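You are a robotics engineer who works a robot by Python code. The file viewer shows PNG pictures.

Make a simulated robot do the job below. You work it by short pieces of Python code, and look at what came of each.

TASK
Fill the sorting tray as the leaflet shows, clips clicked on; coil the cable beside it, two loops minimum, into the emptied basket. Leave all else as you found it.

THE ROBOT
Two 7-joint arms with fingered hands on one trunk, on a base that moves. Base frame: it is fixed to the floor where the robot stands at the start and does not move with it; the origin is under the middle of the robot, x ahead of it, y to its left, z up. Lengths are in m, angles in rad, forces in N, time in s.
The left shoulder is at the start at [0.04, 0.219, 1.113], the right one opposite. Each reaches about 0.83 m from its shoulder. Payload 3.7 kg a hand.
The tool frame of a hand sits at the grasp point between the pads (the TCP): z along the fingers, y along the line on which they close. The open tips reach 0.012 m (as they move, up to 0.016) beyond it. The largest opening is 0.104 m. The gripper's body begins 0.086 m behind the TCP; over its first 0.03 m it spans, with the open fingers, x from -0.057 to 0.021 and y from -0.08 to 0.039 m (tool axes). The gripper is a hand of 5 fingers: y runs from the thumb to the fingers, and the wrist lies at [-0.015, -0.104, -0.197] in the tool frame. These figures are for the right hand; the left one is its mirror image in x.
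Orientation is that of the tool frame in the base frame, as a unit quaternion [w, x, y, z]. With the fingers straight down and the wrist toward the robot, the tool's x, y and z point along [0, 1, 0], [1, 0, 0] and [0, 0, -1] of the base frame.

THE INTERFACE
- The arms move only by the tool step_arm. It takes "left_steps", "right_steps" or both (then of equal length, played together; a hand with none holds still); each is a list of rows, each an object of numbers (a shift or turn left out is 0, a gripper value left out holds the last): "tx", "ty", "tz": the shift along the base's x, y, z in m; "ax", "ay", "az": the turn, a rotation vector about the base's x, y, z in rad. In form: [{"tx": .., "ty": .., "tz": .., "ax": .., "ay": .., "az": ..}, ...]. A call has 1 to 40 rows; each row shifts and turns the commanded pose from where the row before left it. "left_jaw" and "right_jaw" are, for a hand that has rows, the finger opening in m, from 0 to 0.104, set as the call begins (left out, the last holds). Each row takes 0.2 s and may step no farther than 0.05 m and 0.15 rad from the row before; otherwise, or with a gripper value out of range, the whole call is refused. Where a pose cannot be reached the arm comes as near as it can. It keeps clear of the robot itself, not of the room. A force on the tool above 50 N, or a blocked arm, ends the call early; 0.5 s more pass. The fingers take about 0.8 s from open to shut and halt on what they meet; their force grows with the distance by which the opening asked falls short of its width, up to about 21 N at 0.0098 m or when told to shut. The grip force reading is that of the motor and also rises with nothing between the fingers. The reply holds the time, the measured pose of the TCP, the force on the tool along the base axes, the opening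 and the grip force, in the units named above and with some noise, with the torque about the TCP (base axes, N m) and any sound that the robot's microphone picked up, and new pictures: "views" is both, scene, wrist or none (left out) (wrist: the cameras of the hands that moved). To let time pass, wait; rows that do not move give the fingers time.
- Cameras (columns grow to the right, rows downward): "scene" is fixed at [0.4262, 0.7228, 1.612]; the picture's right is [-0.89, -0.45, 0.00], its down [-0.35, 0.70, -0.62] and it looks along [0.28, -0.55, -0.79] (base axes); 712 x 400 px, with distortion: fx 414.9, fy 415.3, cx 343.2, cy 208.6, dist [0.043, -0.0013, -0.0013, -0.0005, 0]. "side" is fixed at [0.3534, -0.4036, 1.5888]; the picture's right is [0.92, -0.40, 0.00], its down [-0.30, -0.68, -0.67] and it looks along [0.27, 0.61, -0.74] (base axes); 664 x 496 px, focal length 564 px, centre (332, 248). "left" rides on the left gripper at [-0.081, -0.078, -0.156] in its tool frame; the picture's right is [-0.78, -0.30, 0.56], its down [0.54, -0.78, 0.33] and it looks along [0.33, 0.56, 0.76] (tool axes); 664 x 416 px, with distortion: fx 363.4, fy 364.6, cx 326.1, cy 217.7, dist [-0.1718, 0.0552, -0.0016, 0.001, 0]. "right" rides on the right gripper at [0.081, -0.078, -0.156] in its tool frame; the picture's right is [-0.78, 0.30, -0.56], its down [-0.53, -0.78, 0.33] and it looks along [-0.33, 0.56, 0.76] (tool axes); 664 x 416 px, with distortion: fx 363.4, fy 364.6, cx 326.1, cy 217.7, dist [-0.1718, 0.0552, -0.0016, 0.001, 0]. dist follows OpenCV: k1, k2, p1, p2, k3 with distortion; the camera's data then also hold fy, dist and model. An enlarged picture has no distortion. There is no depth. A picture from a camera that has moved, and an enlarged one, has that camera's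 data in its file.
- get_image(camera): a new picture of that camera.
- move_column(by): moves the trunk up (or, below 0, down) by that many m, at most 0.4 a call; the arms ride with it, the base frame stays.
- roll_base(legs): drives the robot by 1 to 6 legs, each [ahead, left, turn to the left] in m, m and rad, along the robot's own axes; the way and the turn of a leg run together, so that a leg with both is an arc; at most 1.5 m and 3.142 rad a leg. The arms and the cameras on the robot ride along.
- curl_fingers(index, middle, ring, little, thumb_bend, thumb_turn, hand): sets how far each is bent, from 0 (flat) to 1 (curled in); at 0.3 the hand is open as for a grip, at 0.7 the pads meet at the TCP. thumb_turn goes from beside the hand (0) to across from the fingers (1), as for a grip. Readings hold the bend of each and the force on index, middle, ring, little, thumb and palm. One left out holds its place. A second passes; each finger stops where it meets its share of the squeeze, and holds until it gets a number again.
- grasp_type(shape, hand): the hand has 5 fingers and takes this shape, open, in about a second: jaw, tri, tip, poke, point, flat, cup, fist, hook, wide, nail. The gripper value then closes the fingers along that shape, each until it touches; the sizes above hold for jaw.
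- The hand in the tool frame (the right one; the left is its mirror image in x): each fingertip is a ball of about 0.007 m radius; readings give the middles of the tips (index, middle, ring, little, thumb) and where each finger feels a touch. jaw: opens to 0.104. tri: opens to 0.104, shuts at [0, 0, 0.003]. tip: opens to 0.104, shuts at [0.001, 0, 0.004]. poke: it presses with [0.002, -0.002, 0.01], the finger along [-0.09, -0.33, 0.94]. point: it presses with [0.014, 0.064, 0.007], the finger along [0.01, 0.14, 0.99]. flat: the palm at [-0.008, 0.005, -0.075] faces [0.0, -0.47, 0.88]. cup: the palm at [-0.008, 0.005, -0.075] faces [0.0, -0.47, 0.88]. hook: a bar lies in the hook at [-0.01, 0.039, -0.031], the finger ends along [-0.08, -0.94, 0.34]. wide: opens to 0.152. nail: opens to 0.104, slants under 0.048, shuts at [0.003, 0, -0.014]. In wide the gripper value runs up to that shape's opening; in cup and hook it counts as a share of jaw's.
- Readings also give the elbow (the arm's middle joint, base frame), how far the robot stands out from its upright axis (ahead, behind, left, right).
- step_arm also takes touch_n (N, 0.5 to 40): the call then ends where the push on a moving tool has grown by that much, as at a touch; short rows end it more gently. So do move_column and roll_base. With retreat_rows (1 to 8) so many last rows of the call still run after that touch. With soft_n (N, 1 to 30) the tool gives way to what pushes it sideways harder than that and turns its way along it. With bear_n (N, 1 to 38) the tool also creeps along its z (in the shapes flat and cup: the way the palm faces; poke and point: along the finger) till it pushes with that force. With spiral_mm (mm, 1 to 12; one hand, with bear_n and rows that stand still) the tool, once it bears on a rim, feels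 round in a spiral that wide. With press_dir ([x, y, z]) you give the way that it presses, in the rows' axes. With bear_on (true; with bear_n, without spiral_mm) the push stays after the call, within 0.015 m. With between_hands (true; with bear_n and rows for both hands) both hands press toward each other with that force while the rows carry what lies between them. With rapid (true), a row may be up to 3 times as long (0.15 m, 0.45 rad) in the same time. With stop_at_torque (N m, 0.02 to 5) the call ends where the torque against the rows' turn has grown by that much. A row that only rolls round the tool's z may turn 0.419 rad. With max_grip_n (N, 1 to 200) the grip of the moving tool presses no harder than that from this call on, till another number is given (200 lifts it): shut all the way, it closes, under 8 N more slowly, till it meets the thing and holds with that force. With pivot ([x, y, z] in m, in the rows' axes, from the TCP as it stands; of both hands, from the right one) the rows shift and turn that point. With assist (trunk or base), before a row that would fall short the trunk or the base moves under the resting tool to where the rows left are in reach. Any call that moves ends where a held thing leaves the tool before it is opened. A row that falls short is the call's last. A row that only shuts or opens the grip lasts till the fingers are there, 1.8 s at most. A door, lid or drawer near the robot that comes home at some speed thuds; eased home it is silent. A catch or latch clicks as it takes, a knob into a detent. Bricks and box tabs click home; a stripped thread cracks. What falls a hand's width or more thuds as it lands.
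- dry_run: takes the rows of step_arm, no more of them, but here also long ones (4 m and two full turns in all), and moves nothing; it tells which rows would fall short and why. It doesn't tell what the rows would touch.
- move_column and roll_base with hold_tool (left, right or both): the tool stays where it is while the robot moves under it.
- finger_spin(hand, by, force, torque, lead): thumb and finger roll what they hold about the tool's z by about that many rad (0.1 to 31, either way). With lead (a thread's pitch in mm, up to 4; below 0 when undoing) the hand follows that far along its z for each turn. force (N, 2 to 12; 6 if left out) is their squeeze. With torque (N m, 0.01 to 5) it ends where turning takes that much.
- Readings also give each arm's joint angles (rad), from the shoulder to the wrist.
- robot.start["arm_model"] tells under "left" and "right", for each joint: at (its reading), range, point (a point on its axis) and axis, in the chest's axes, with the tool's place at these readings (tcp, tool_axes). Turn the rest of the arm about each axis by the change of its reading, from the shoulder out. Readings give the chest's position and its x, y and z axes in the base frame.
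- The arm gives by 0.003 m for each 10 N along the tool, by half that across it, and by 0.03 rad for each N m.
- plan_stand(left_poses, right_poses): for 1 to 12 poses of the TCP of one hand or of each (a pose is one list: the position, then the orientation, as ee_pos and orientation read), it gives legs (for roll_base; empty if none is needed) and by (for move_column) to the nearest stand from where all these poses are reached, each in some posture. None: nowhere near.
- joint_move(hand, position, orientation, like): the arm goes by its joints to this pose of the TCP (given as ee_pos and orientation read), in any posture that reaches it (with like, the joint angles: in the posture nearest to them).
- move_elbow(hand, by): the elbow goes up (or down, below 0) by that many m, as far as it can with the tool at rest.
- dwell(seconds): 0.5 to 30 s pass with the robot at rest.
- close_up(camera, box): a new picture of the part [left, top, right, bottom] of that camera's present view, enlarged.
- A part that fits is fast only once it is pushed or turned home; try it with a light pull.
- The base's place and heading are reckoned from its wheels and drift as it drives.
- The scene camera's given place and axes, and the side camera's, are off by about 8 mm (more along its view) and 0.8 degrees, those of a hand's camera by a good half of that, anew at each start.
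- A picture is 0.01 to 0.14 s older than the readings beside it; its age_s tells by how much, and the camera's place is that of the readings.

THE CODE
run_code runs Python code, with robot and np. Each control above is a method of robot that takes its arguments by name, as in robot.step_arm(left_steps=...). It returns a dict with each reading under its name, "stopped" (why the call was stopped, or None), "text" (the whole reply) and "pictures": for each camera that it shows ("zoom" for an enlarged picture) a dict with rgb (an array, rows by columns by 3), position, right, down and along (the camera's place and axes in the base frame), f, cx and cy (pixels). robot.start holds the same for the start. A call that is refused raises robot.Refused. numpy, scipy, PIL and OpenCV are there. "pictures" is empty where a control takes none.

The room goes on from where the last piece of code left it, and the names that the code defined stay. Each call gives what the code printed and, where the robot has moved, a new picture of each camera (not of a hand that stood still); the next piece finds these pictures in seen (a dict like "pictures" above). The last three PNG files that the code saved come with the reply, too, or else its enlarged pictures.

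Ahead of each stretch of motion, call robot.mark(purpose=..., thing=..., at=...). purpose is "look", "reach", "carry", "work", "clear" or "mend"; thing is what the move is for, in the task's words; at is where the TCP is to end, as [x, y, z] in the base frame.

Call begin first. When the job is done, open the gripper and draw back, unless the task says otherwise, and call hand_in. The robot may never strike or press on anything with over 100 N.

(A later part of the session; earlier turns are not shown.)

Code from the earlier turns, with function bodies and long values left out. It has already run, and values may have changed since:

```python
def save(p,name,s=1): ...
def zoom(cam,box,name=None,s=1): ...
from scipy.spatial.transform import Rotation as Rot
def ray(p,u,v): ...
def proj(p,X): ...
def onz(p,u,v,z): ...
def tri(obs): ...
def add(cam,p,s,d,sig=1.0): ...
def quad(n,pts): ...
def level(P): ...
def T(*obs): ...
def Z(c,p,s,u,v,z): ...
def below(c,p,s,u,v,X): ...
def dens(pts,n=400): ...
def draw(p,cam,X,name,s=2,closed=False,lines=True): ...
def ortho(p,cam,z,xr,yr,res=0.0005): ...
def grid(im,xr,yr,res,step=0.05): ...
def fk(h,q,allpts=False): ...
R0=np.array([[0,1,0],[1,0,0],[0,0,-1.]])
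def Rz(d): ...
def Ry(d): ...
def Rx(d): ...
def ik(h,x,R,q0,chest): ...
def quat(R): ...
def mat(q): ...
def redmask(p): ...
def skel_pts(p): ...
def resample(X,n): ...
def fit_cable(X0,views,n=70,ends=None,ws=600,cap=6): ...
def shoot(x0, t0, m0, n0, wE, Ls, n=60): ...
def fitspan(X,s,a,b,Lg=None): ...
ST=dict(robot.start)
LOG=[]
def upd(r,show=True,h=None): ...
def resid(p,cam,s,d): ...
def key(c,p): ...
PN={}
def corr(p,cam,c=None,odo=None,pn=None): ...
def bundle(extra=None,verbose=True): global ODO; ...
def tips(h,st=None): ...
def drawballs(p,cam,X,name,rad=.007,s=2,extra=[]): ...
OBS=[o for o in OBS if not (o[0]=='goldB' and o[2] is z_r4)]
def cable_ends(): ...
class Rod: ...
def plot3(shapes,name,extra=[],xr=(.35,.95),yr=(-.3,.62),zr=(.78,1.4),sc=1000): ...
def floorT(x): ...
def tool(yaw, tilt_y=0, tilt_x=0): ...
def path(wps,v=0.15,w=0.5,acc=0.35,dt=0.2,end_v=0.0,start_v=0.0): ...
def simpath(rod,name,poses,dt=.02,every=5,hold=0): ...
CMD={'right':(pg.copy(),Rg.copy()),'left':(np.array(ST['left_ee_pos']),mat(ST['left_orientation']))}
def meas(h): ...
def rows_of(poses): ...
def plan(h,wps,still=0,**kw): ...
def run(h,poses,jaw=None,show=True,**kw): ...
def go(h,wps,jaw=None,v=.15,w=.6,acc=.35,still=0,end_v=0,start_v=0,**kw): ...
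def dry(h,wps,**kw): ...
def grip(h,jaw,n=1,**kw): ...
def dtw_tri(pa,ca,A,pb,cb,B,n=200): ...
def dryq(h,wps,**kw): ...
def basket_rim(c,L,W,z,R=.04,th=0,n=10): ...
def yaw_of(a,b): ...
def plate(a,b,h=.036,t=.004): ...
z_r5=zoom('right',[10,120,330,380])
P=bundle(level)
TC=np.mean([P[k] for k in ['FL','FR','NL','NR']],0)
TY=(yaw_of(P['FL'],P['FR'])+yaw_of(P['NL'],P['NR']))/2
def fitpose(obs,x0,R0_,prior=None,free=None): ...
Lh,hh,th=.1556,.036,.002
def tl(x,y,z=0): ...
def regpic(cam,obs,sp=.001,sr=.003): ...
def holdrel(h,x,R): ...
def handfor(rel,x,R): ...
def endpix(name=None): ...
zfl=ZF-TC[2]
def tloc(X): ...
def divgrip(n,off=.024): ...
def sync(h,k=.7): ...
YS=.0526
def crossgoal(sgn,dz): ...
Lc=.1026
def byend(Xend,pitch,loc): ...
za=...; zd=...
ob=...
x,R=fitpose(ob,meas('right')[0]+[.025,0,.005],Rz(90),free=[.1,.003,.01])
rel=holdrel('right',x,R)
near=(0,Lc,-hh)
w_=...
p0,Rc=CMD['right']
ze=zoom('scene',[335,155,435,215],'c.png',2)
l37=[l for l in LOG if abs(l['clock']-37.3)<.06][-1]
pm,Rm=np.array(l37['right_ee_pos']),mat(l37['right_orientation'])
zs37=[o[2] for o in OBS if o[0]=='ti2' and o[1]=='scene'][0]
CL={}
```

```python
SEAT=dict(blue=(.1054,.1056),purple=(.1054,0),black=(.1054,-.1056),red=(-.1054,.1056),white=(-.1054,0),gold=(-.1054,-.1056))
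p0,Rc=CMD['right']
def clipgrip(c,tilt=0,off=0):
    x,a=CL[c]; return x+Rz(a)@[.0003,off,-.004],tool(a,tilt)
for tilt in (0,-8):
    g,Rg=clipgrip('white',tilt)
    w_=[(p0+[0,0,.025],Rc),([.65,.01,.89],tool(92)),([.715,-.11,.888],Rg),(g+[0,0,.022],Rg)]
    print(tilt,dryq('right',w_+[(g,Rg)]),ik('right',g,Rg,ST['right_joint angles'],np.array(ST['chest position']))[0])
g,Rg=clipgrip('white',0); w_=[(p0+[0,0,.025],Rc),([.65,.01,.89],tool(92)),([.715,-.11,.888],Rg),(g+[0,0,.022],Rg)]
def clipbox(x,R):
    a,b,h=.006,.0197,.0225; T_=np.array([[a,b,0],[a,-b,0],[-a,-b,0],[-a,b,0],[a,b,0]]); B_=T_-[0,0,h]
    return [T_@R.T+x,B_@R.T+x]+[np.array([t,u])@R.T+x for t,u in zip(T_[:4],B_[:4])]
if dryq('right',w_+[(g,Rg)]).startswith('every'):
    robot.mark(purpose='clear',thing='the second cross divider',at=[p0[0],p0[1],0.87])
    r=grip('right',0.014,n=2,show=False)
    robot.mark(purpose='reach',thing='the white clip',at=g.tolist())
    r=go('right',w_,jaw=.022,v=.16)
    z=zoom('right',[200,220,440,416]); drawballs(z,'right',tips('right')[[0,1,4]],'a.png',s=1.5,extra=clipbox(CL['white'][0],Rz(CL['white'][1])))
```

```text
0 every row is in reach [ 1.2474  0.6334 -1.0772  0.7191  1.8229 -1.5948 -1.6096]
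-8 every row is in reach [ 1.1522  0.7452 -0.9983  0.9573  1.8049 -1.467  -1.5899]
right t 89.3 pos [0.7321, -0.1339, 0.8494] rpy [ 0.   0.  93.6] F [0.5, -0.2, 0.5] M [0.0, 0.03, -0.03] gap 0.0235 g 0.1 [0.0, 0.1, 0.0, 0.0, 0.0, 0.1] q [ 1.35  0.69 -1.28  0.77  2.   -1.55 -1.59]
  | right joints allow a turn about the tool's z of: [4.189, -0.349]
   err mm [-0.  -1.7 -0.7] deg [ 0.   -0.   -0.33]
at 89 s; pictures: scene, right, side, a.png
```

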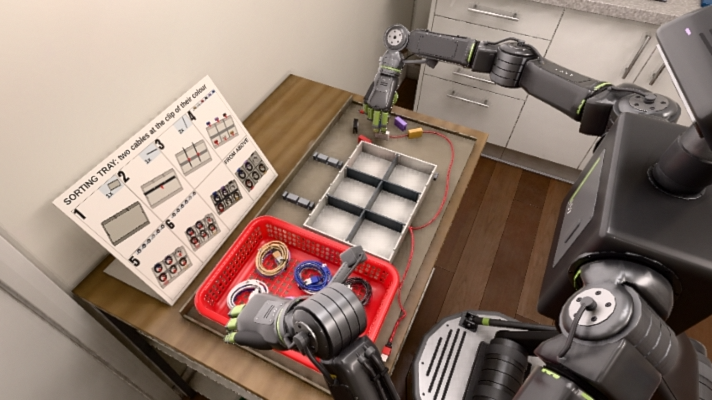

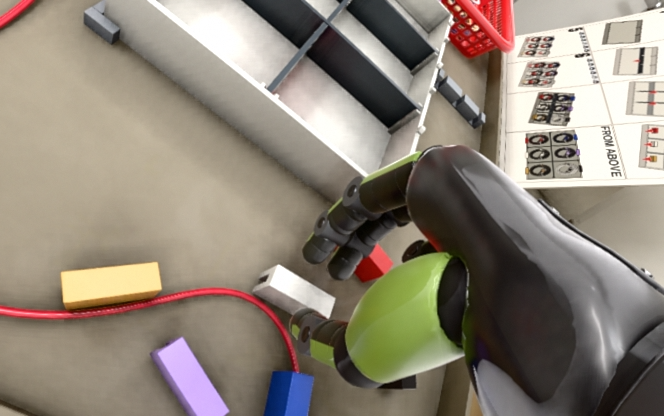

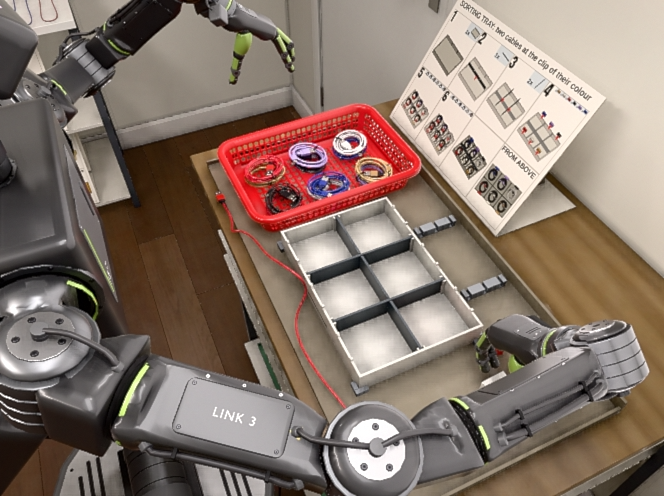

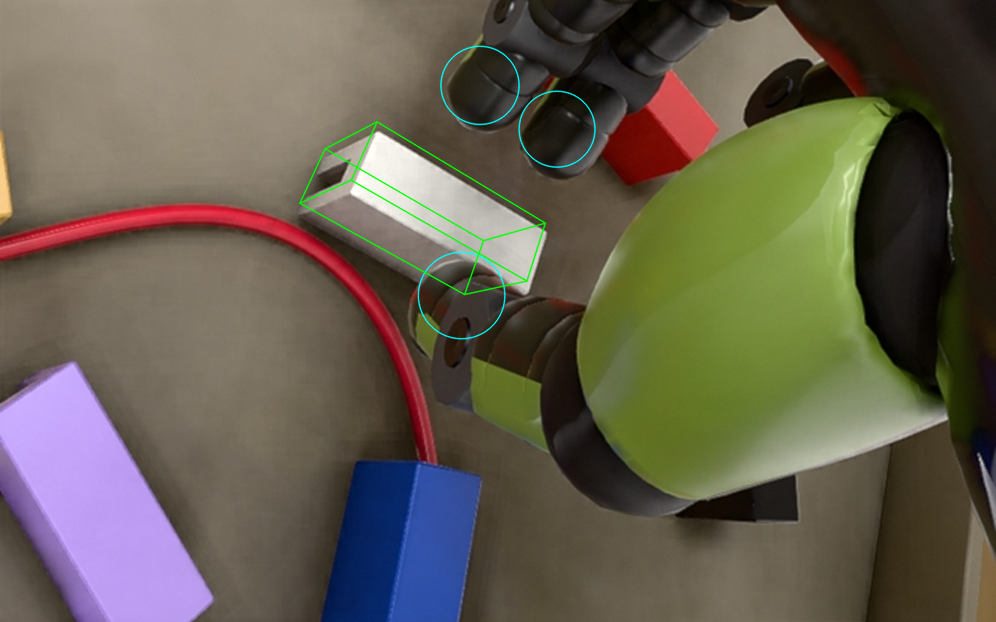

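```python
dw=dict(whiteA=(378,131),whiteD=(351,192),whiteB=(546,232),whiteC=(528,293),blueA=(481,476),blueD=(417,461)); resid(z,'right',1.5,dw)
off=np.mean([Z('right',z,1.5,*dw[k],P[k][2])-P[k] for k in dw],0); print(off)
sync('right')
g,Rg=clipgrip('white'); g=g+off*.8
r=go('right',[(g,Rg)],v=.05,still=1)
r=grip('right',0.0,n=3,max_grip_n=8); print(r['right_fingertips'])
def seatpose(c,dz): return tl(*SEAT[c],dz+.0225),Rz(TY)
if not r['stopped'] and r['right_grasp_force']>4 and r['right_finger_gap']>.006:
    pm,Rm=meas('right'); rel=dict(t=np.array([0,0,-.004]),R=R0.T)
    hp=handfor(rel,*seatpose('white',.009))
    robot.mark(purpose='carry',thing='the white clip',at=(hp[0]-[0,0,.0235]).tolist())
    p0,Rc=CMD['right']
    w_=[(p0+[0,0,.025],Rc),(p0+[-.02,.012,.06],tool(85)),([.59,.03,.90],tool(30)),(hp[0]+[.002,-.005,.012],hp[1]),hp]
    d=dryq('right',w_+[(hp[0]-[0,0,.025],hp[1])]); print(d)
    if d.startswith('every'):
        r=go('right',w_,v=.16,w=.7,still=2); print(r['right_fingertips'])
        za=zoom('right',[230,235,390,365],'a.png',2); ze=zoom('scene',[395,185,445,235],'b.png',1.6); zc=zoom('side',[285,260,355,330],'c.png',1.6)
```

```text
whiteA [ 1.1 -1.6  0. ]; whiteD [ 1.  -1.6  0. ]; whiteB [ 0.8 -1.6  0. ]; whiteC [ 1.  -1.7  0. ]; blueA [ 1.  -1.4  0. ]; blueD [ 0.8 -1.1  0. ]; 
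[ 0.0009 -0.0015  0.    ]
right t 90.7 pos [0.7324, -0.1341, 0.8292] rpy [ 0.1  0.2 94.1] F [-0.5, 0.9, -0.4] M [0.0, 0.03, -0.03] gap 0.0235 g 0.1 [0.1, 0.1, 0.0, 0.0, 0.1, 0.0] q [ 1.32  0.66 -1.28  0.73  1.98 -1.54 -1.63]
  | right joints allow a turn about the tool's z of: [4.189, -0.349]
   err mm [-0.5 -0.7  1.1] deg [-0.23  0.11  0.25]
right t 92.2 pos [0.7324, -0.1336, 0.8296] rpy [ 0.1  0.2 94.1] F [-0.3, 0.5, 1.0] M [0.0, -0.03, 0.03] gap 0.0101 g 7.7 [3.2, 3.3, 0.0, 0.0, 6.8, 0.0] q [ 1.32  0.66 -1.28  0.73  1.98 -1.54 -1.63]
  | right joints allow a turn about the tool's z of: [4.189, -0.349]
   err mm [-0.5 -0.2  1.5] deg [-0.23  0.11  0.25]
[[0.0082, 0.011, 0.0034], [-0.0091, 0.0102, 0.0037], [-0.0255, -0.0064, -0.0604], [-0.0365, -0.0072, -0.0663], [0.0003, -0.0136, 0.0017]]
every row is in reach
right t 96.0 pos [0.5468, 0.1044, 0.8798] rpy [-0.2  0.2  0.5] F [0.4, -0.2, -0.2] M [0.01, -0.01, -0.02] gap 0.0115 g 8.1 [3.0, 3.3, 0.0, 0.0, 6.3, 0.0] q [ 1.4   0.56 -1.54  2.34  0.78 -1.73  1.69]
  | right joints allow a turn about the tool's z of: [1.222, -4.538]
   err mm [ 0.9 -0.2  2.1] deg [-0.24  0.24 -0.09]
[[0.0082, 0.011, 0.0034], [-0.0091, 0.0102, 0.0037], [-0.0245, -0.0044, -0.0663], [-0.0369, -0.0051, -0.0715], [0.0003, -0.0136, 0.0017]]
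at 96 s; pictures: scene, right, side, a.png, b.png, c.png
```

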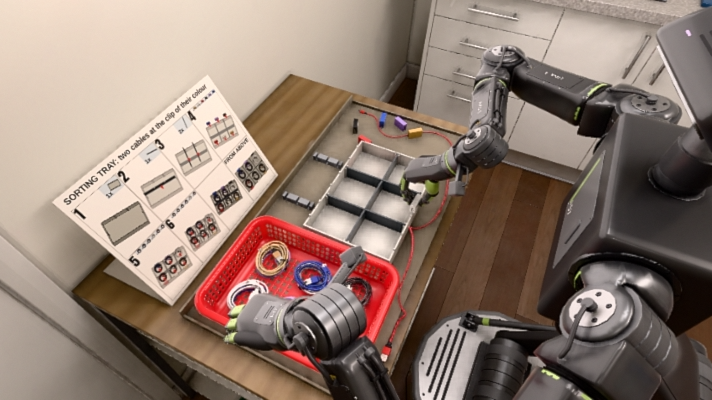

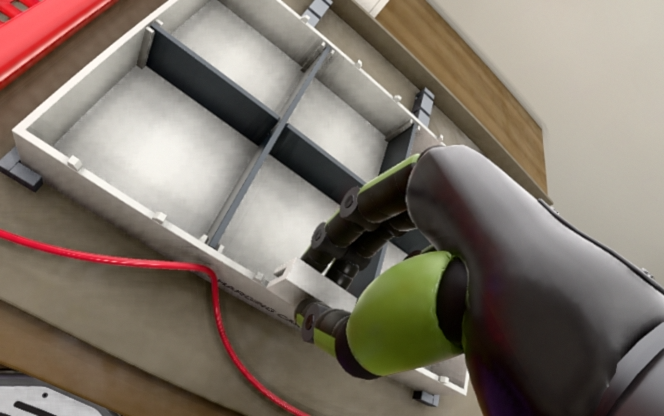

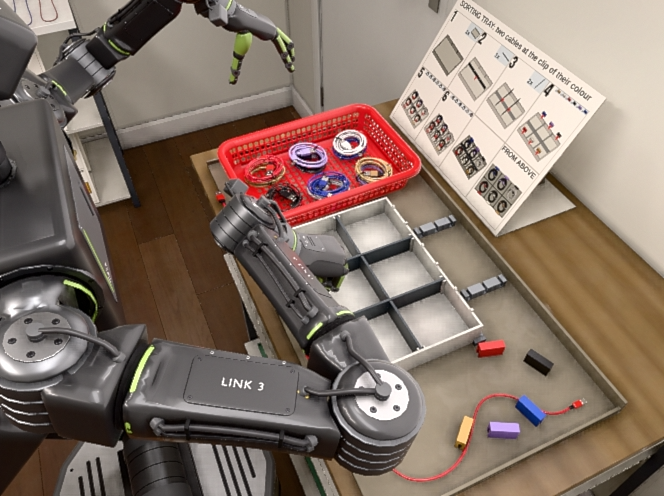

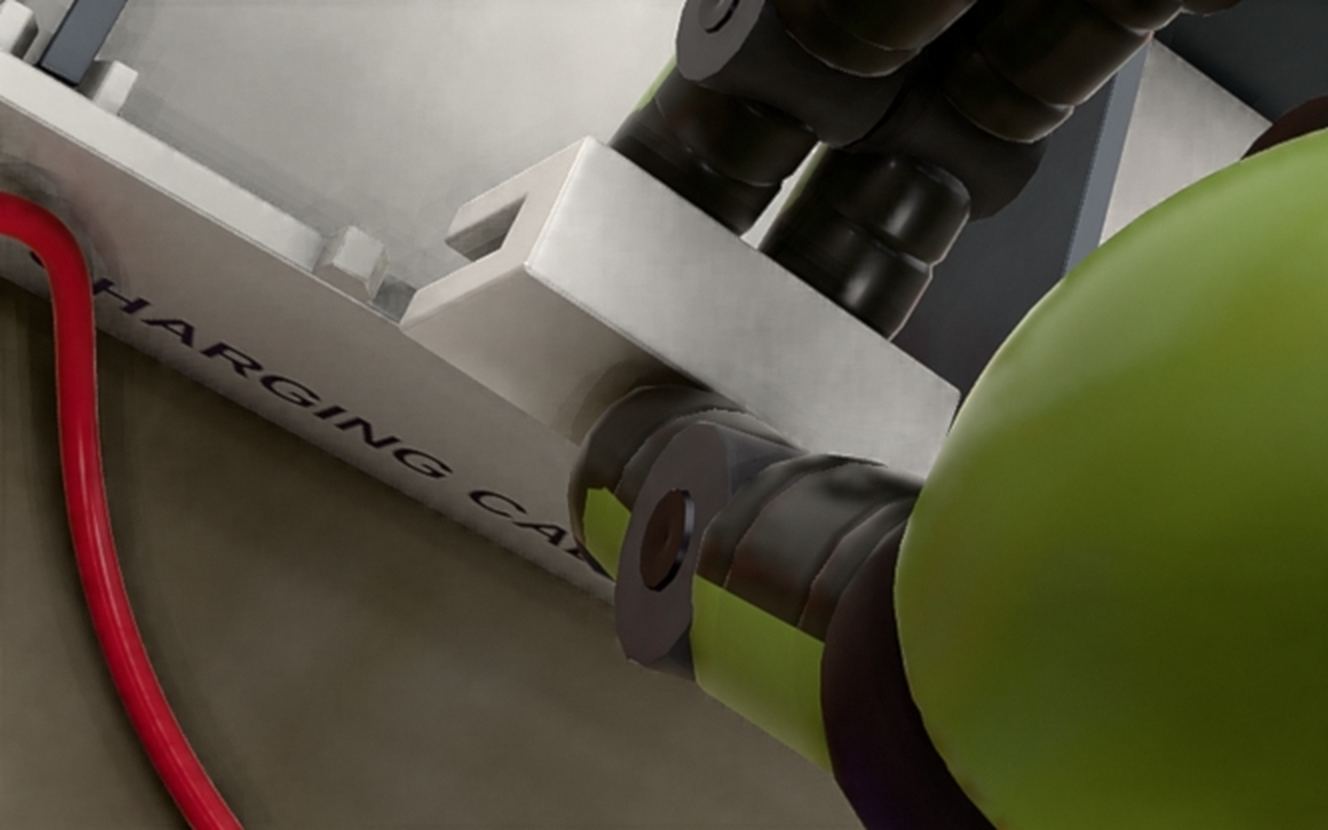

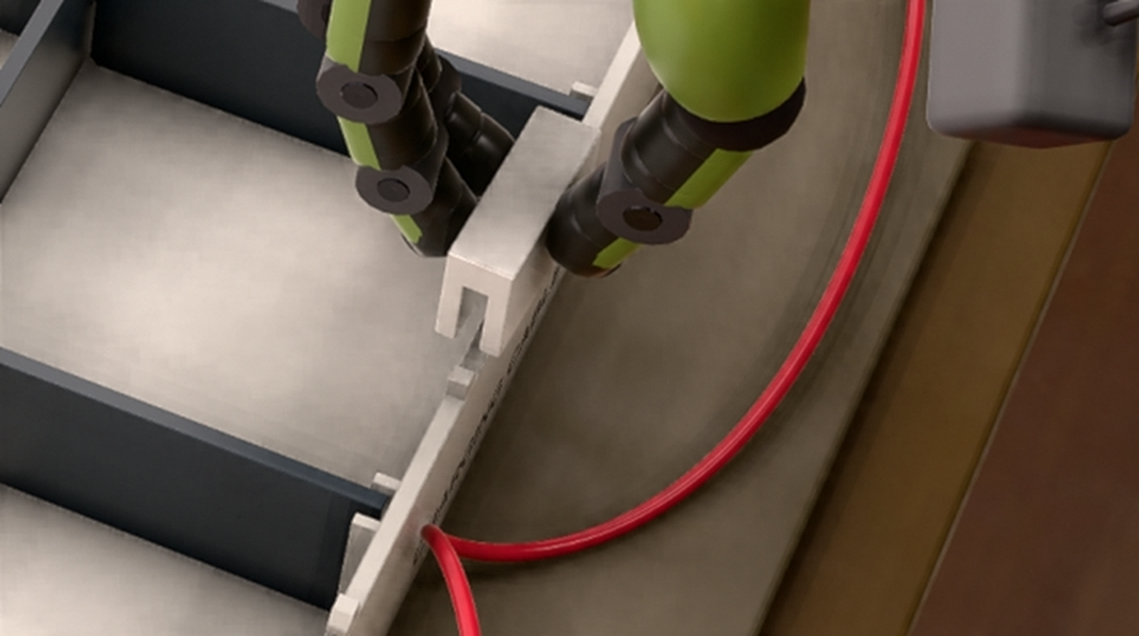

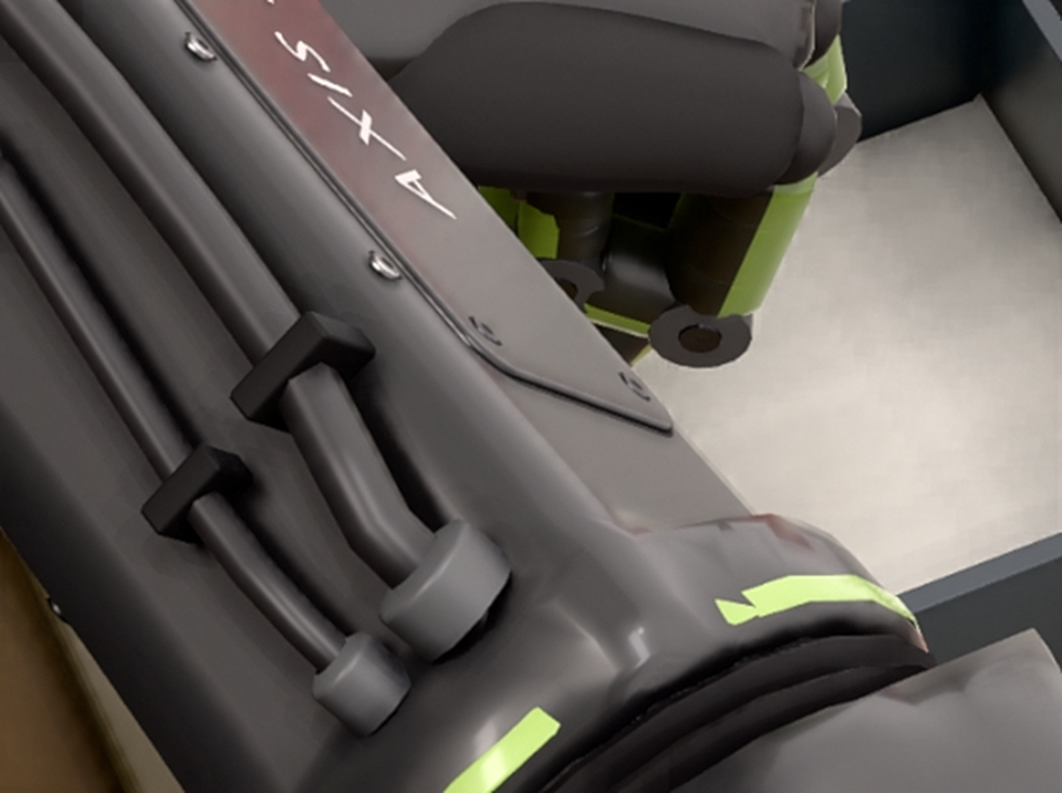

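```python
ca,cb,ch=.006,.0197,.0225
def clipfit(c,obs,reg):
    if reg: regpic('right',reg,sp=.001,sr=.001)
    x,R=fitpose(obs,meas('right')[0]+[0,0,.004],Rz(TY),prior=[1,1,1,.3,.3,.3],free=[.03,.01,.03])
    s=np.array([*SEAT[c],0])*1000
    print('bottom centre rel seat',np.round(tloc(x+R@[0,0,-ch])-s,2),'top',np.round(tloc(x)-s,2),'rpy',np.round(Rot.from_matrix(Rz(-TY)@R).as_euler('xyz',degrees=True),2))
    return x,R
def cob(cam,p,s,d):
    return [(cam,p,s,({'+':ca,'-':-ca}[k[0]],{'+':cb,'-':-cb}[k[1]],{'t':0,'b':-ch}[k[2]]),v) for k,v in d.items()]
print(tloc(Z('scene',ze,1.6,461,376,TC[2]+.005)),tloc(Z('scene',ze,1.6,404,482,TC[2])),tloc(Z('scene',ze,1.6,422,489,TC[2])))
x,R=clipfit('white',cob('right',za,2,{'++t':(588,135),'-+t':(526,265),'+-t':(959,391),'-+b':(400,327),'++b':(460,208)})+cob('scene',ze,1.6,{'++t':(449,256),'-+t':(512,279),'+-t':(539,107),'--t':(600,129),'++b':(436,331),'-+b':(499,356)}),[(za,2,tl(-.1055,.0236,.005),(359,244))])
print('wall edges right cam',tloc(Z('right',za,2,200,213,TC[2])),tloc(Z('right',za,2,220,172,TC[2])))
```

```text
[-106.007   23.913    5.   ] [-104.5859   47.5884    0.    ] [-108.0875   47.6022    0.    ]
pn [-0.1 -2.   0.5 -0.1  0.   0.1] res [0.3 0.2]
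res [-0.4  0.3 -0.3 -0.4  0.4  0.3 -0.2  0.2  0.3 -0.1  0.3 -1.2 -0.2  0.2 -0.7 -0.3 -0.6  1.1  1.  -0.1 -0.3 -0.1] scale [0.0176 0.0042 0.0167]
bottom centre rel seat [-0.5  -2.11  7.75] top [ 0.11 -1.55 30.23] rpy [-1.52  1.48 -3.4 ]
wall edges right cam [-108.1907   35.8848    0.    ] [-104.1795   35.9881    0.    ]
at 96 s; pictures: none, as the robot has not moved
```

```python
for c in ('red','white','gold'): SEAT[c]=(-.1061,SEAT[c][1])
rel=holdrel('right',x,R)
robot.mark(purpose='work',thing='the white clip',at=handfor(rel,*seatpose('white',-.0145))[0].tolist())
r=go('right',[handfor(rel,*seatpose('white',.004)),handfor(rel,*seatpose('white',0.001)),handfor(rel,*seatpose('white',-.016))],v=.018,w=.15,touch_n=4)
print('target z',handfor(rel,*seatpose('white',-.0145))[0], r['right_fingertips'])
za=zoom('right',[230,235,390,365],'a.png',1.5); ze=zoom('scene',[395,190,445,230],'b.png',1.4)
```

```text
right t 97.7 pos [0.545, 0.1063, 0.8724] rpy [ 1.2 -1.3  4.1] F [-0.2, -2.3, 0.2] M [0.02, -0.01, 0.0] gap 0.0116 g 7.8 [3.1, 3.7, 0.1, 0.0, 6.4, 0.1] q [ 1.38  0.6  -1.56  2.37  0.71 -1.67  1.65]
STOPPED stopped in row 6 (right hand): the force on the tool changed by as much as was asked; the commanded pose now lies on the row's line, as far along as the tool got
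  | right joints allow a turn about the tool's z of: [1.222, -4.538]
  | stopped in row 6 (right hand): the force on the tool changed by as much as was asked; the commanded pose now lies on the row's line, as far along as the tool got
target z [0.5451 0.1062 0.8555] [[0.0074, 0.011, 0.0022], [-0.0086, 0.0097, 0.0029], [-0.0245, -0.0044, -0.0663], [-0.0369, -0.0051, -0.0715], [-0.0009, -0.0138, 0.0014]]
at 98 s; pictures: scene, right, side, a.png, b.png
```

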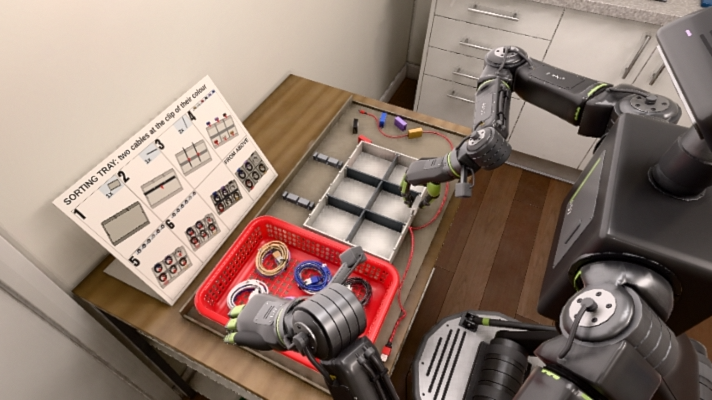

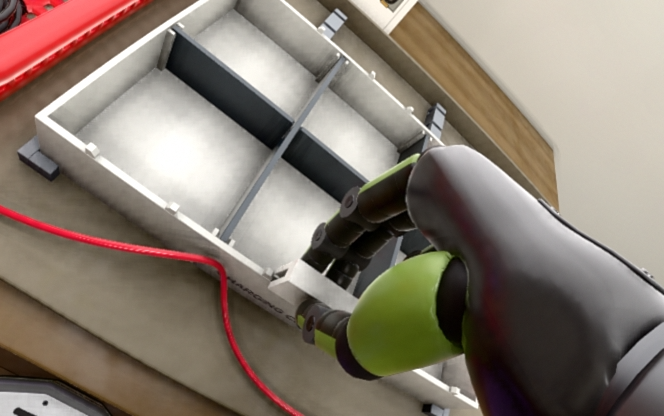

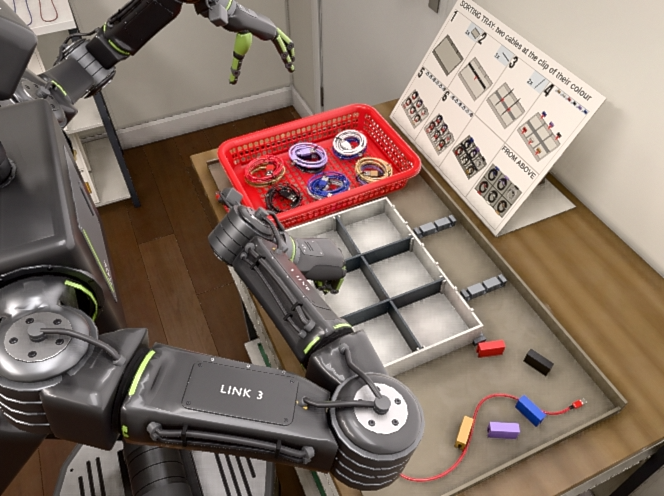

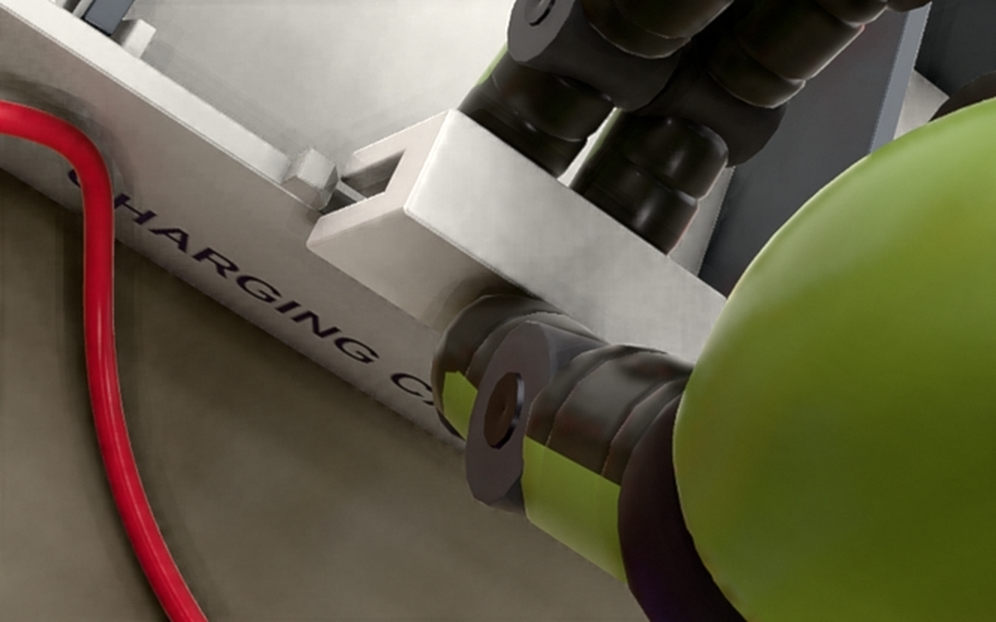

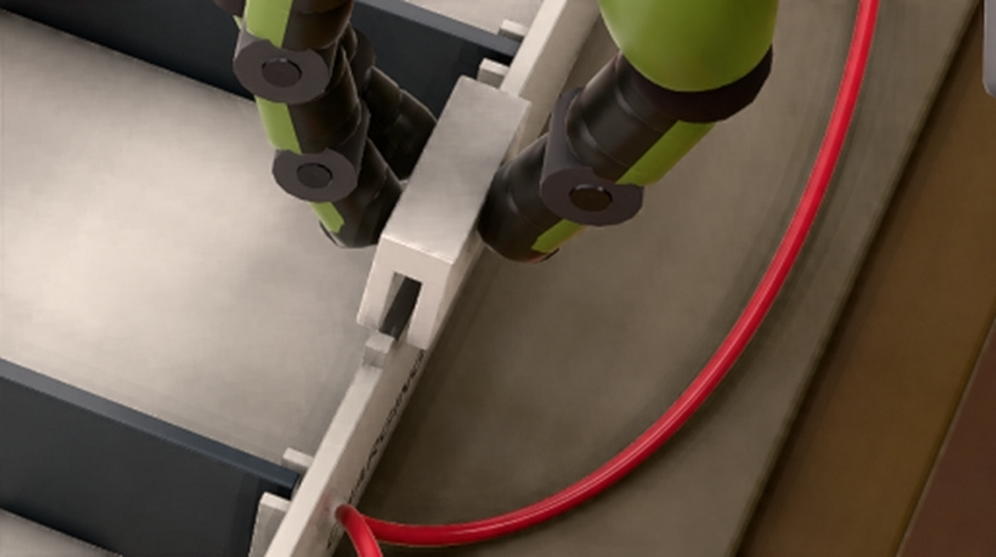

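```python
x,R=clipfit('white',cob('right',za,1.5,{'++t':(450,108),'-+t':(406,209),'-+b':(306,246),'++b':(355,153)})+cob('scene',ze,1.4,{'++t':(382,235),'-+t':(450,262),'+-t':(462,75),'--t':(532,103),'++b':(357,320),'-+b':(423,349)}),[(za,1.5,tl(-.1061,.0236,.005),(315,163))])
print(tloc(Z('scene',ze,1.4,379,342,TC[2]+.005)))
zb=zoom('right',[255,250,315,310],'a.png',1.6)
```

```text
pn [-0.3 -1.9  0.4 -0.1  0.   0.1] res [0.3 0.2]
res [ 2.3  0.3 -0.7 -1.1  1.5 -1.1  0.4  0.2  0.2  1.1  1.4  1.7  0.3  0.6 -0.9 -0.3 -0.   1.5  1.6  0.5] scale [0.0267 0.0077 0.0343]
bottom centre rel seat [-0.48 -0.97  1.58] top [-1.53 -1.45 24.06] rpy [ 1.21 -2.67  0.42]
[-105.9397   23.9918    5.    ]
at 98 s; pictures: a.png
```

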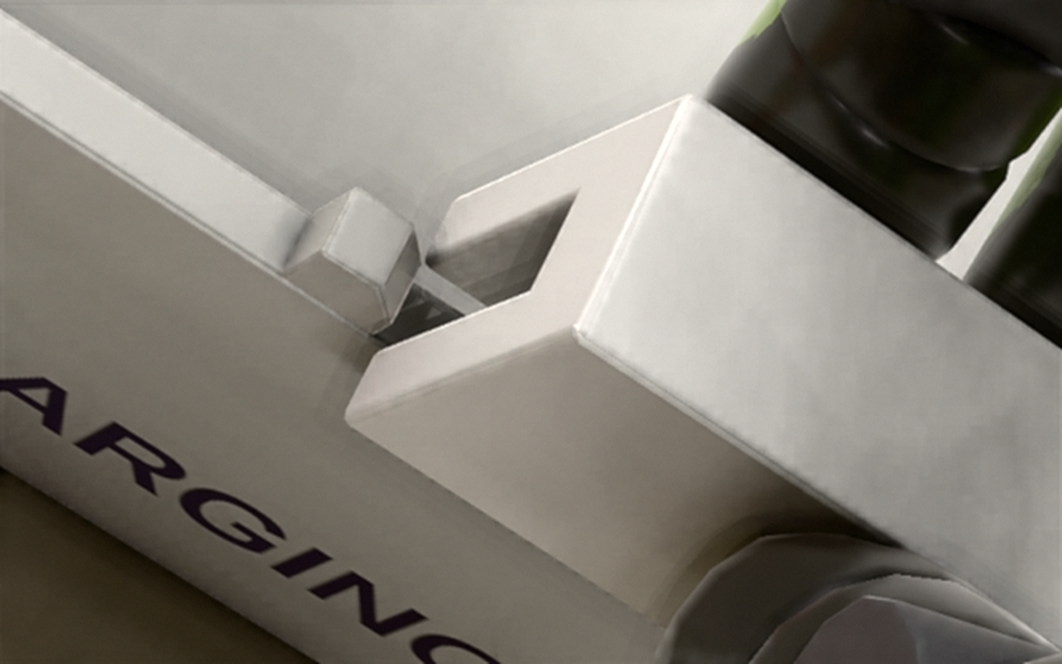

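```python
rel=holdrel('right',x,R)
def seat2(c,dz,dx=0,dy=0):
    x_,R_=seatpose(c,dz); return handfor(rel,x_+[dx,dy,0],R_)
r=go('right',[seat2('white',.0025,.0003,-.0002),seat2('white',0.0,.0003,-.0002),seat2('white',-.015,.0002,-.0002)],v=.015,w=.12,touch_n=4)
print('target z',seat2('white',-.0145)[0], r['right_fingertips'])
zb=zoom('right',[245,245,335,325],'a.png',1.4); ze=zoom('scene',[395,190,445,230],'b.png',1.4)
```

```text
right t 99.2 pos [0.5489, 0.1092, 0.8715] rpy [0.3 1.2 3.7] F [-0.9, 0.1, 0.3] M [-0.04, -0.01, -0.01] gap 0.0094 g 8.0 [3.0, 3.0, 0.0, 0.1, 6.2, 0.0] q [ 1.38  0.58 -1.54  2.33  0.78 -1.68  1.63]
STOPPED stopped in row 5 (right hand): the force on the tool changed by as much as was asked; the commanded pose now lies on the row's line, as far along as the tool got
  | right joints allow a turn about the tool's z of: [1.396, -4.363]
  | stopped in row 5 (right hand): the force on the tool changed by as much as was asked; the commanded pose now lies on the row's line, as far along as the tool got
target z [0.5464 0.1077 0.8562] [[0.0077, 0.0104, 0.0045], [-0.0083, 0.0093, 0.0041], [-0.0245, -0.0044, -0.0663], [-0.0369, -0.0051, -0.0715], [-0.0004, -0.0131, 0.0029]]
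at 99 s; pictures: scene, right, side, a.png, b.png
```

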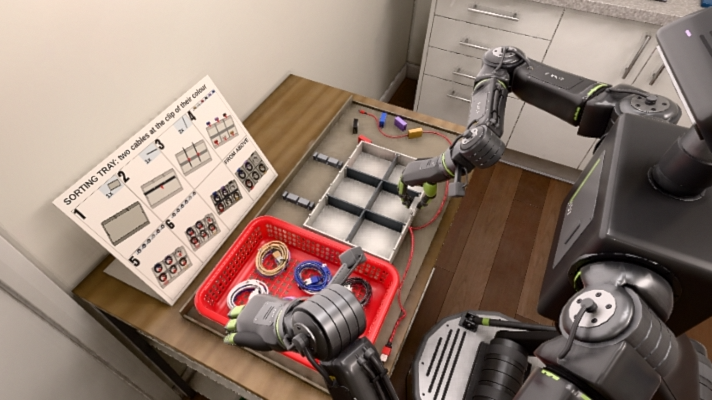

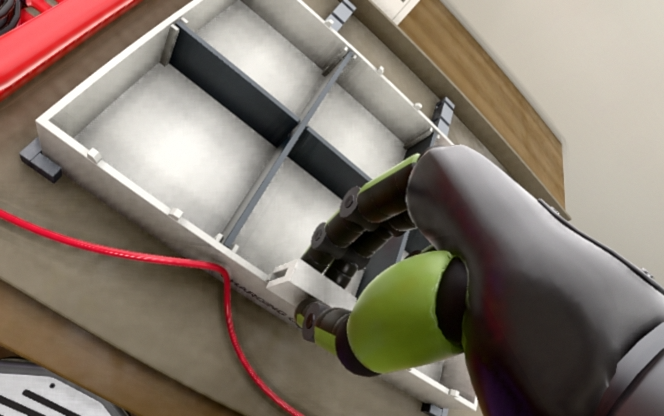

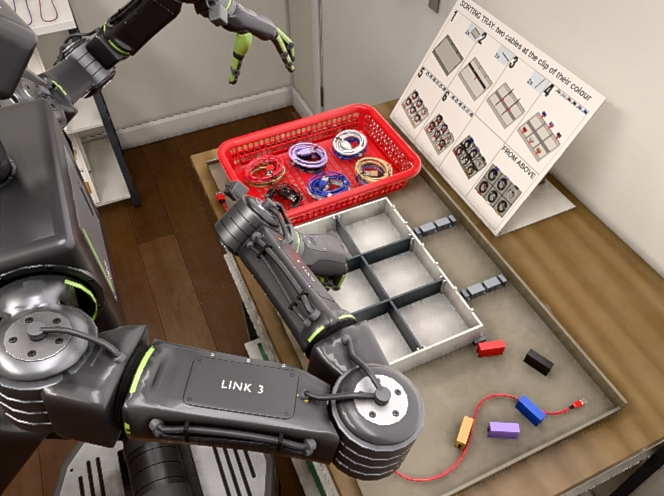

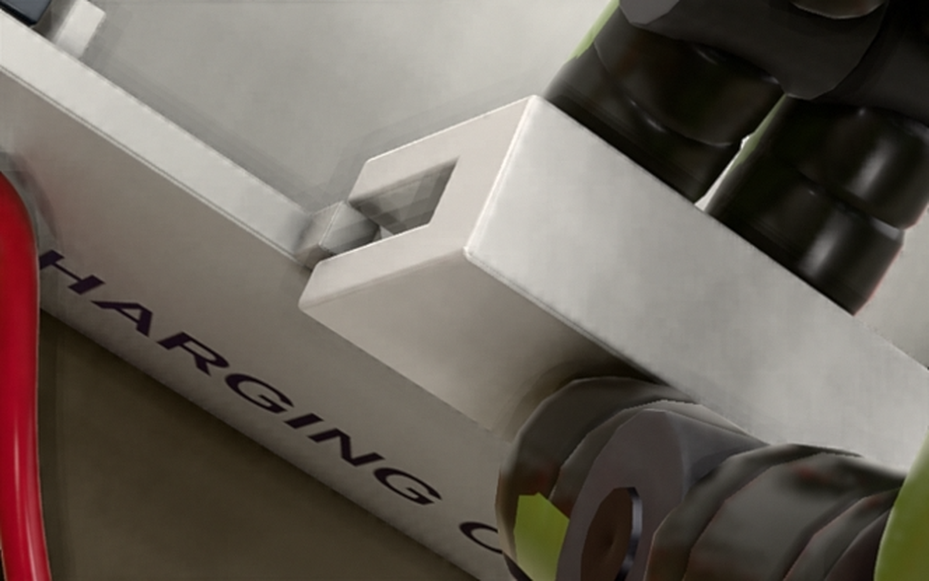

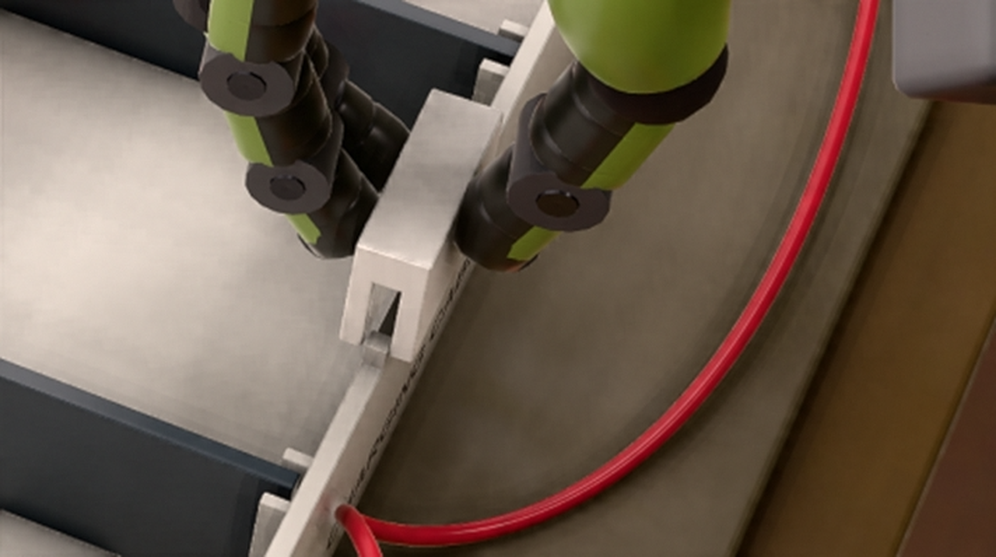

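```python
x,R=clipfit('white',cob('right',zb,1.4,{'++t':(535,94),'-+t':(465,254),'-+b':(298,305),'++b':(367,161)})+cob('scene',ze,1.4,{'++t':(357,248),'-+t':(430,270),'+-t':(435,89),'--t':(505,110),'++b':(339,338),'-+b':(410,361)}),None)
for l in LOG[-4:]: print(l['clock'],l['right_ee_pos'],l['chest position'],l['robot x, y, heading'],l['right_force'])
print(x-meas('right')[0])
```

```text
res [ 0.3  0.   0.7 -1.3  1.3  0.2  1.3 -0.9  1.9  0.7  1.   2.  -0.4 -0.  -0.3  1.2  1.6  2.1  1.2  2.6] scale [0.0328 0.0168 0.0357]
bottom centre rel seat [0.61 5.51 3.7 ] top [ 0.98  4.31 26.16] rpy [3.09 0.85 2.03]
92.2 [0.7324, -0.1336, 0.8296] [0.1692, 0.1702, 1.1108] [0.1695, 0.1676, -0.0] [-0.3, 0.5, 1.0]
96.0 [0.5468, 0.1044, 0.8798] [0.1695, 0.1693, 1.1091] [0.1695, 0.1675, -0.0] [0.4, -0.2, -0.2]
97.7 [0.545, 0.1063, 0.8724] [0.1693, 0.169, 1.1091] [0.1695, 0.1675, -0.0] [-0.2, -2.3, 0.2]
99.2 [0.5489, 0.1092, 0.8715] [0.1695, 0.1697, 1.1091] [0.1695, 0.1676, -0.0] [-0.9, 0.1, 0.3]
[-0.0027 -0.0003  0.0049]
at 99 s; pictures: none, as the robot has not moved
```

```python
zr=zoom('right',[20,90,260,260],'a.png',2)
PN[key('right',zb)]=np.array([-.0003,-.0019,.0004,0,0,0])
x,R=clipfit('white',cob('right',zb,1.4,{'++t':(535,94),'-+t':(465,254),'-+b':(298,305),'++b':(367,161)})+cob('scene',ze,1.4,{'++t':(357,248),'-+t':(430,270),'+-t':(435,89),'--t':(505,110),'++b':(339,338),'-+b':(410,361)}),None)
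def traylines():
    o=[tl(sx*.1074,sy*.1603) for sx,sy in [(1,1),(1,-1),(-1,-1),(-1,1),(1,1)]]; i=[tl(sx*.1034,sy*.1563) for sx,sy in [(1,1),(1,-1),(-1,-1),(-1,1),(1,1)]]
    nb=[np.array([tl(sx*.1054+a,y+b,.005) for a,b in [(.002,.002),(.002,-.002),(-.002,-.002),(-.002,.002),(.002,.002)]]) for sx in (1,-1) for y in (.1295,.0818,.0238,-.0238,-.0818,-.1295)]
    return [np.array(o),np.array(i)]+nb
drawballs(zr,'right',[],'a.png',extra=traylines()); drawballs(ze,'scene',[],'b.png',extra=traylines()+clipbox(x,R))
```

```text
res [-0.6  1.5 -0.8 -1.2 -0.2  0.2  0.5 -0.1  0.1 -2.5 -0.3 -0.9 -1.1 -0.5 -0.3  1.   0.3 -0.5  0.5  0.4] scale [0.052  0.0125 0.0354]
bottom centre rel seat [1.28 2.81 0.68] top [ 1.84  1.41 23.13] rpy [3.59 1.35 1.39]
at 99 s; pictures: a.png, b.png
```

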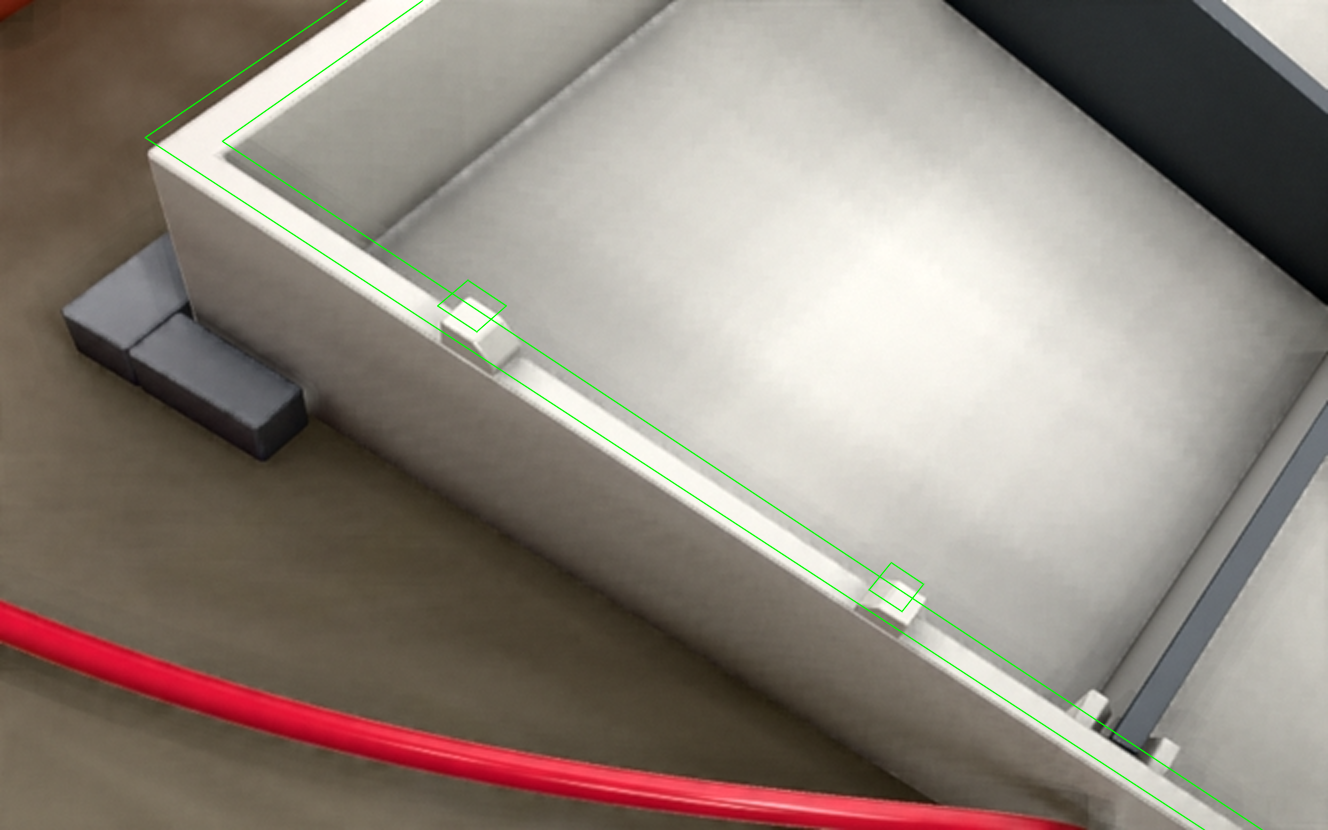

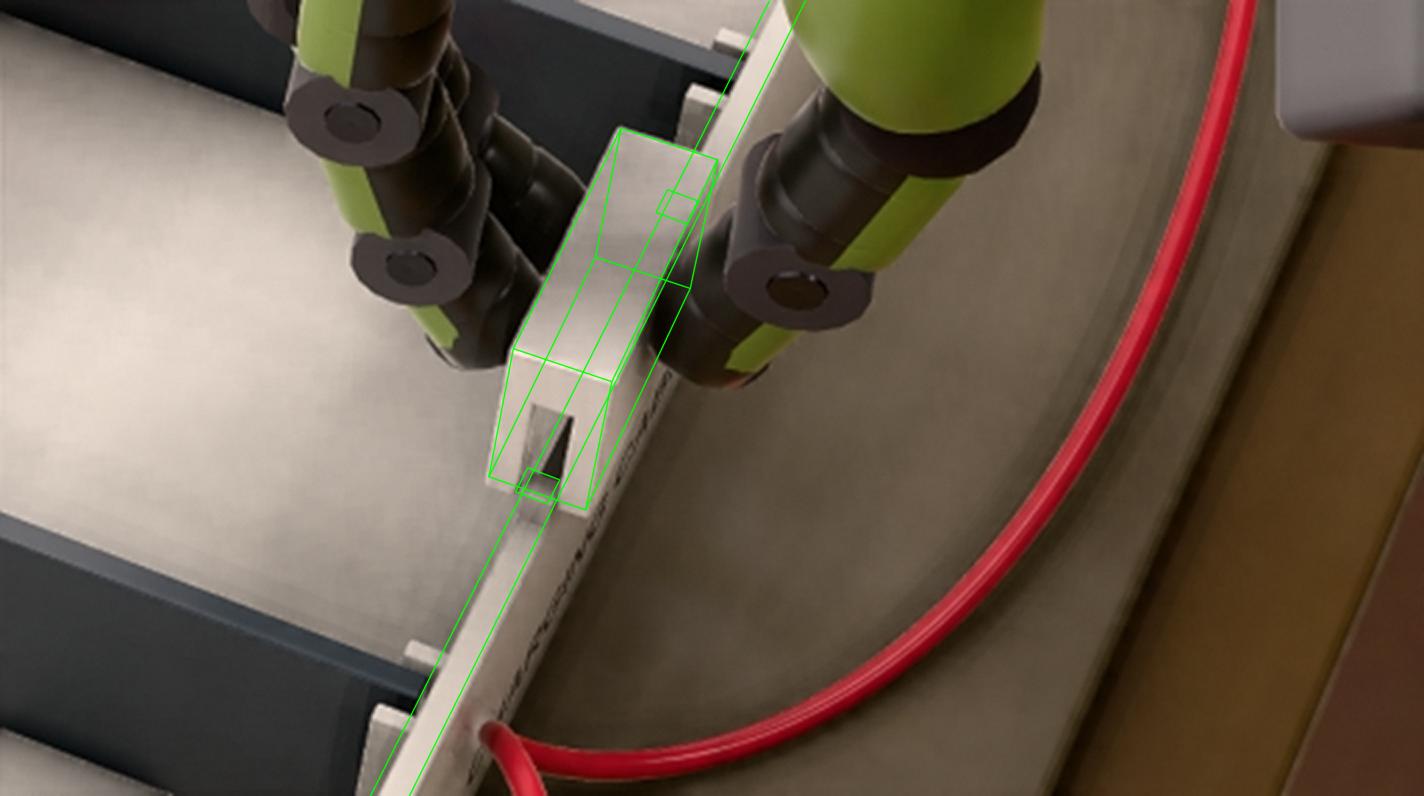

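```python
def run(h,poses,jaw=None,show=True,**kw):
    import re
    rows=rows_of(poses); r=None
    for k in range(0,len(rows),40):
        a={h+'_steps':rows[k:k+40]}
        if jaw is not None and k==0: a[h+'_jaw']=jaw
        r=upd(robot.step_arm(**a,**kw),show=show and k+40>=len(rows),h=h)
        if r.get('stopped'):
            if not show or k+40<len(rows): upd(r,h=h)
            m=re.search(r'in row (\d+)',r['stopped'])
            if m and "row's line" in r['stopped']:
                i=k+int(m.group(1)); a_,b_=np.array(poses[i-1][0]),np.array(poses[i][0]); d=b_-a_; n=np.linalg.norm(d)
                u=0 if n<1e-6 else np.clip((meas(h)[0]-a_)@d/n**2,-3,1); CMD[h]=(a_+u*d,poses[i][1] if u>.5 else poses[i-1][1])
            else: CMD[h]=meas(h)
            return r
    CMD[h]=(np.array(poses[-1][0]),poses[-1][1])
    if 'bear_n' in kw:
        d=np.array(kw.get('press_dir',CMD[h][1][:,2]),float); CMD[h]=(CMD[h][0]+d*((meas(h)[0]-CMD[h][0])@d),CMD[h][1])
    if 'soft_n' in kw or 'spiral_mm' in kw: CMD[h]=meas(h)
    m=meas(h); e=(m[0]-CMD[h][0])*1000; ea=np.degrees(Rot.from_matrix(m[1]@CMD[h][1].T).as_rotvec())
    if show or np.linalg.norm(e)>3: print('   err mm',np.round(e,1),'deg',np.round(ea,2))
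    return r
rel=holdrel('right',x,R)
a=seat2('white',.0007,.0002,.0003); b=seat2('white',.0007,-.0006,.0003)
poses=plan('right',[a],v=.004,w=.06); poses+=[(a[0]+(b[0]-a[0])*u,a[1]) for u in np.linspace(0,1,5)[1:]]; poses+=[poses[-1]]*4
r=run('right',poses,bear_n=2.5,press_dir=[0,0,-1])
zb=zoom('right',[245,245,335,325],'a.png',1.4); ze=zoom('scene',[395,190,445,230],'b.png',1.4)
```

```text
right t 102.2 pos [0.5456, 0.1079, 0.8621] rpy [-3.5 -0.2  2.1] F [2.9, 0.2, 2.1] M [-0.02, -0.03, 0.07] gap 0.0108 g 8.3 [3.6, 5.1, 0.0, 0.0, 5.4, 0.1] q [ 1.38  0.52 -1.59  2.32  0.73 -1.76  1.67]
  | right joints allow a turn about the tool's z of: [1.222, -4.538]
   err mm [-1. -0.  0.] deg [-0.13 -0.15 -0.23]
at 102 s; pictures: scene, right, side, a.png, b.png
```

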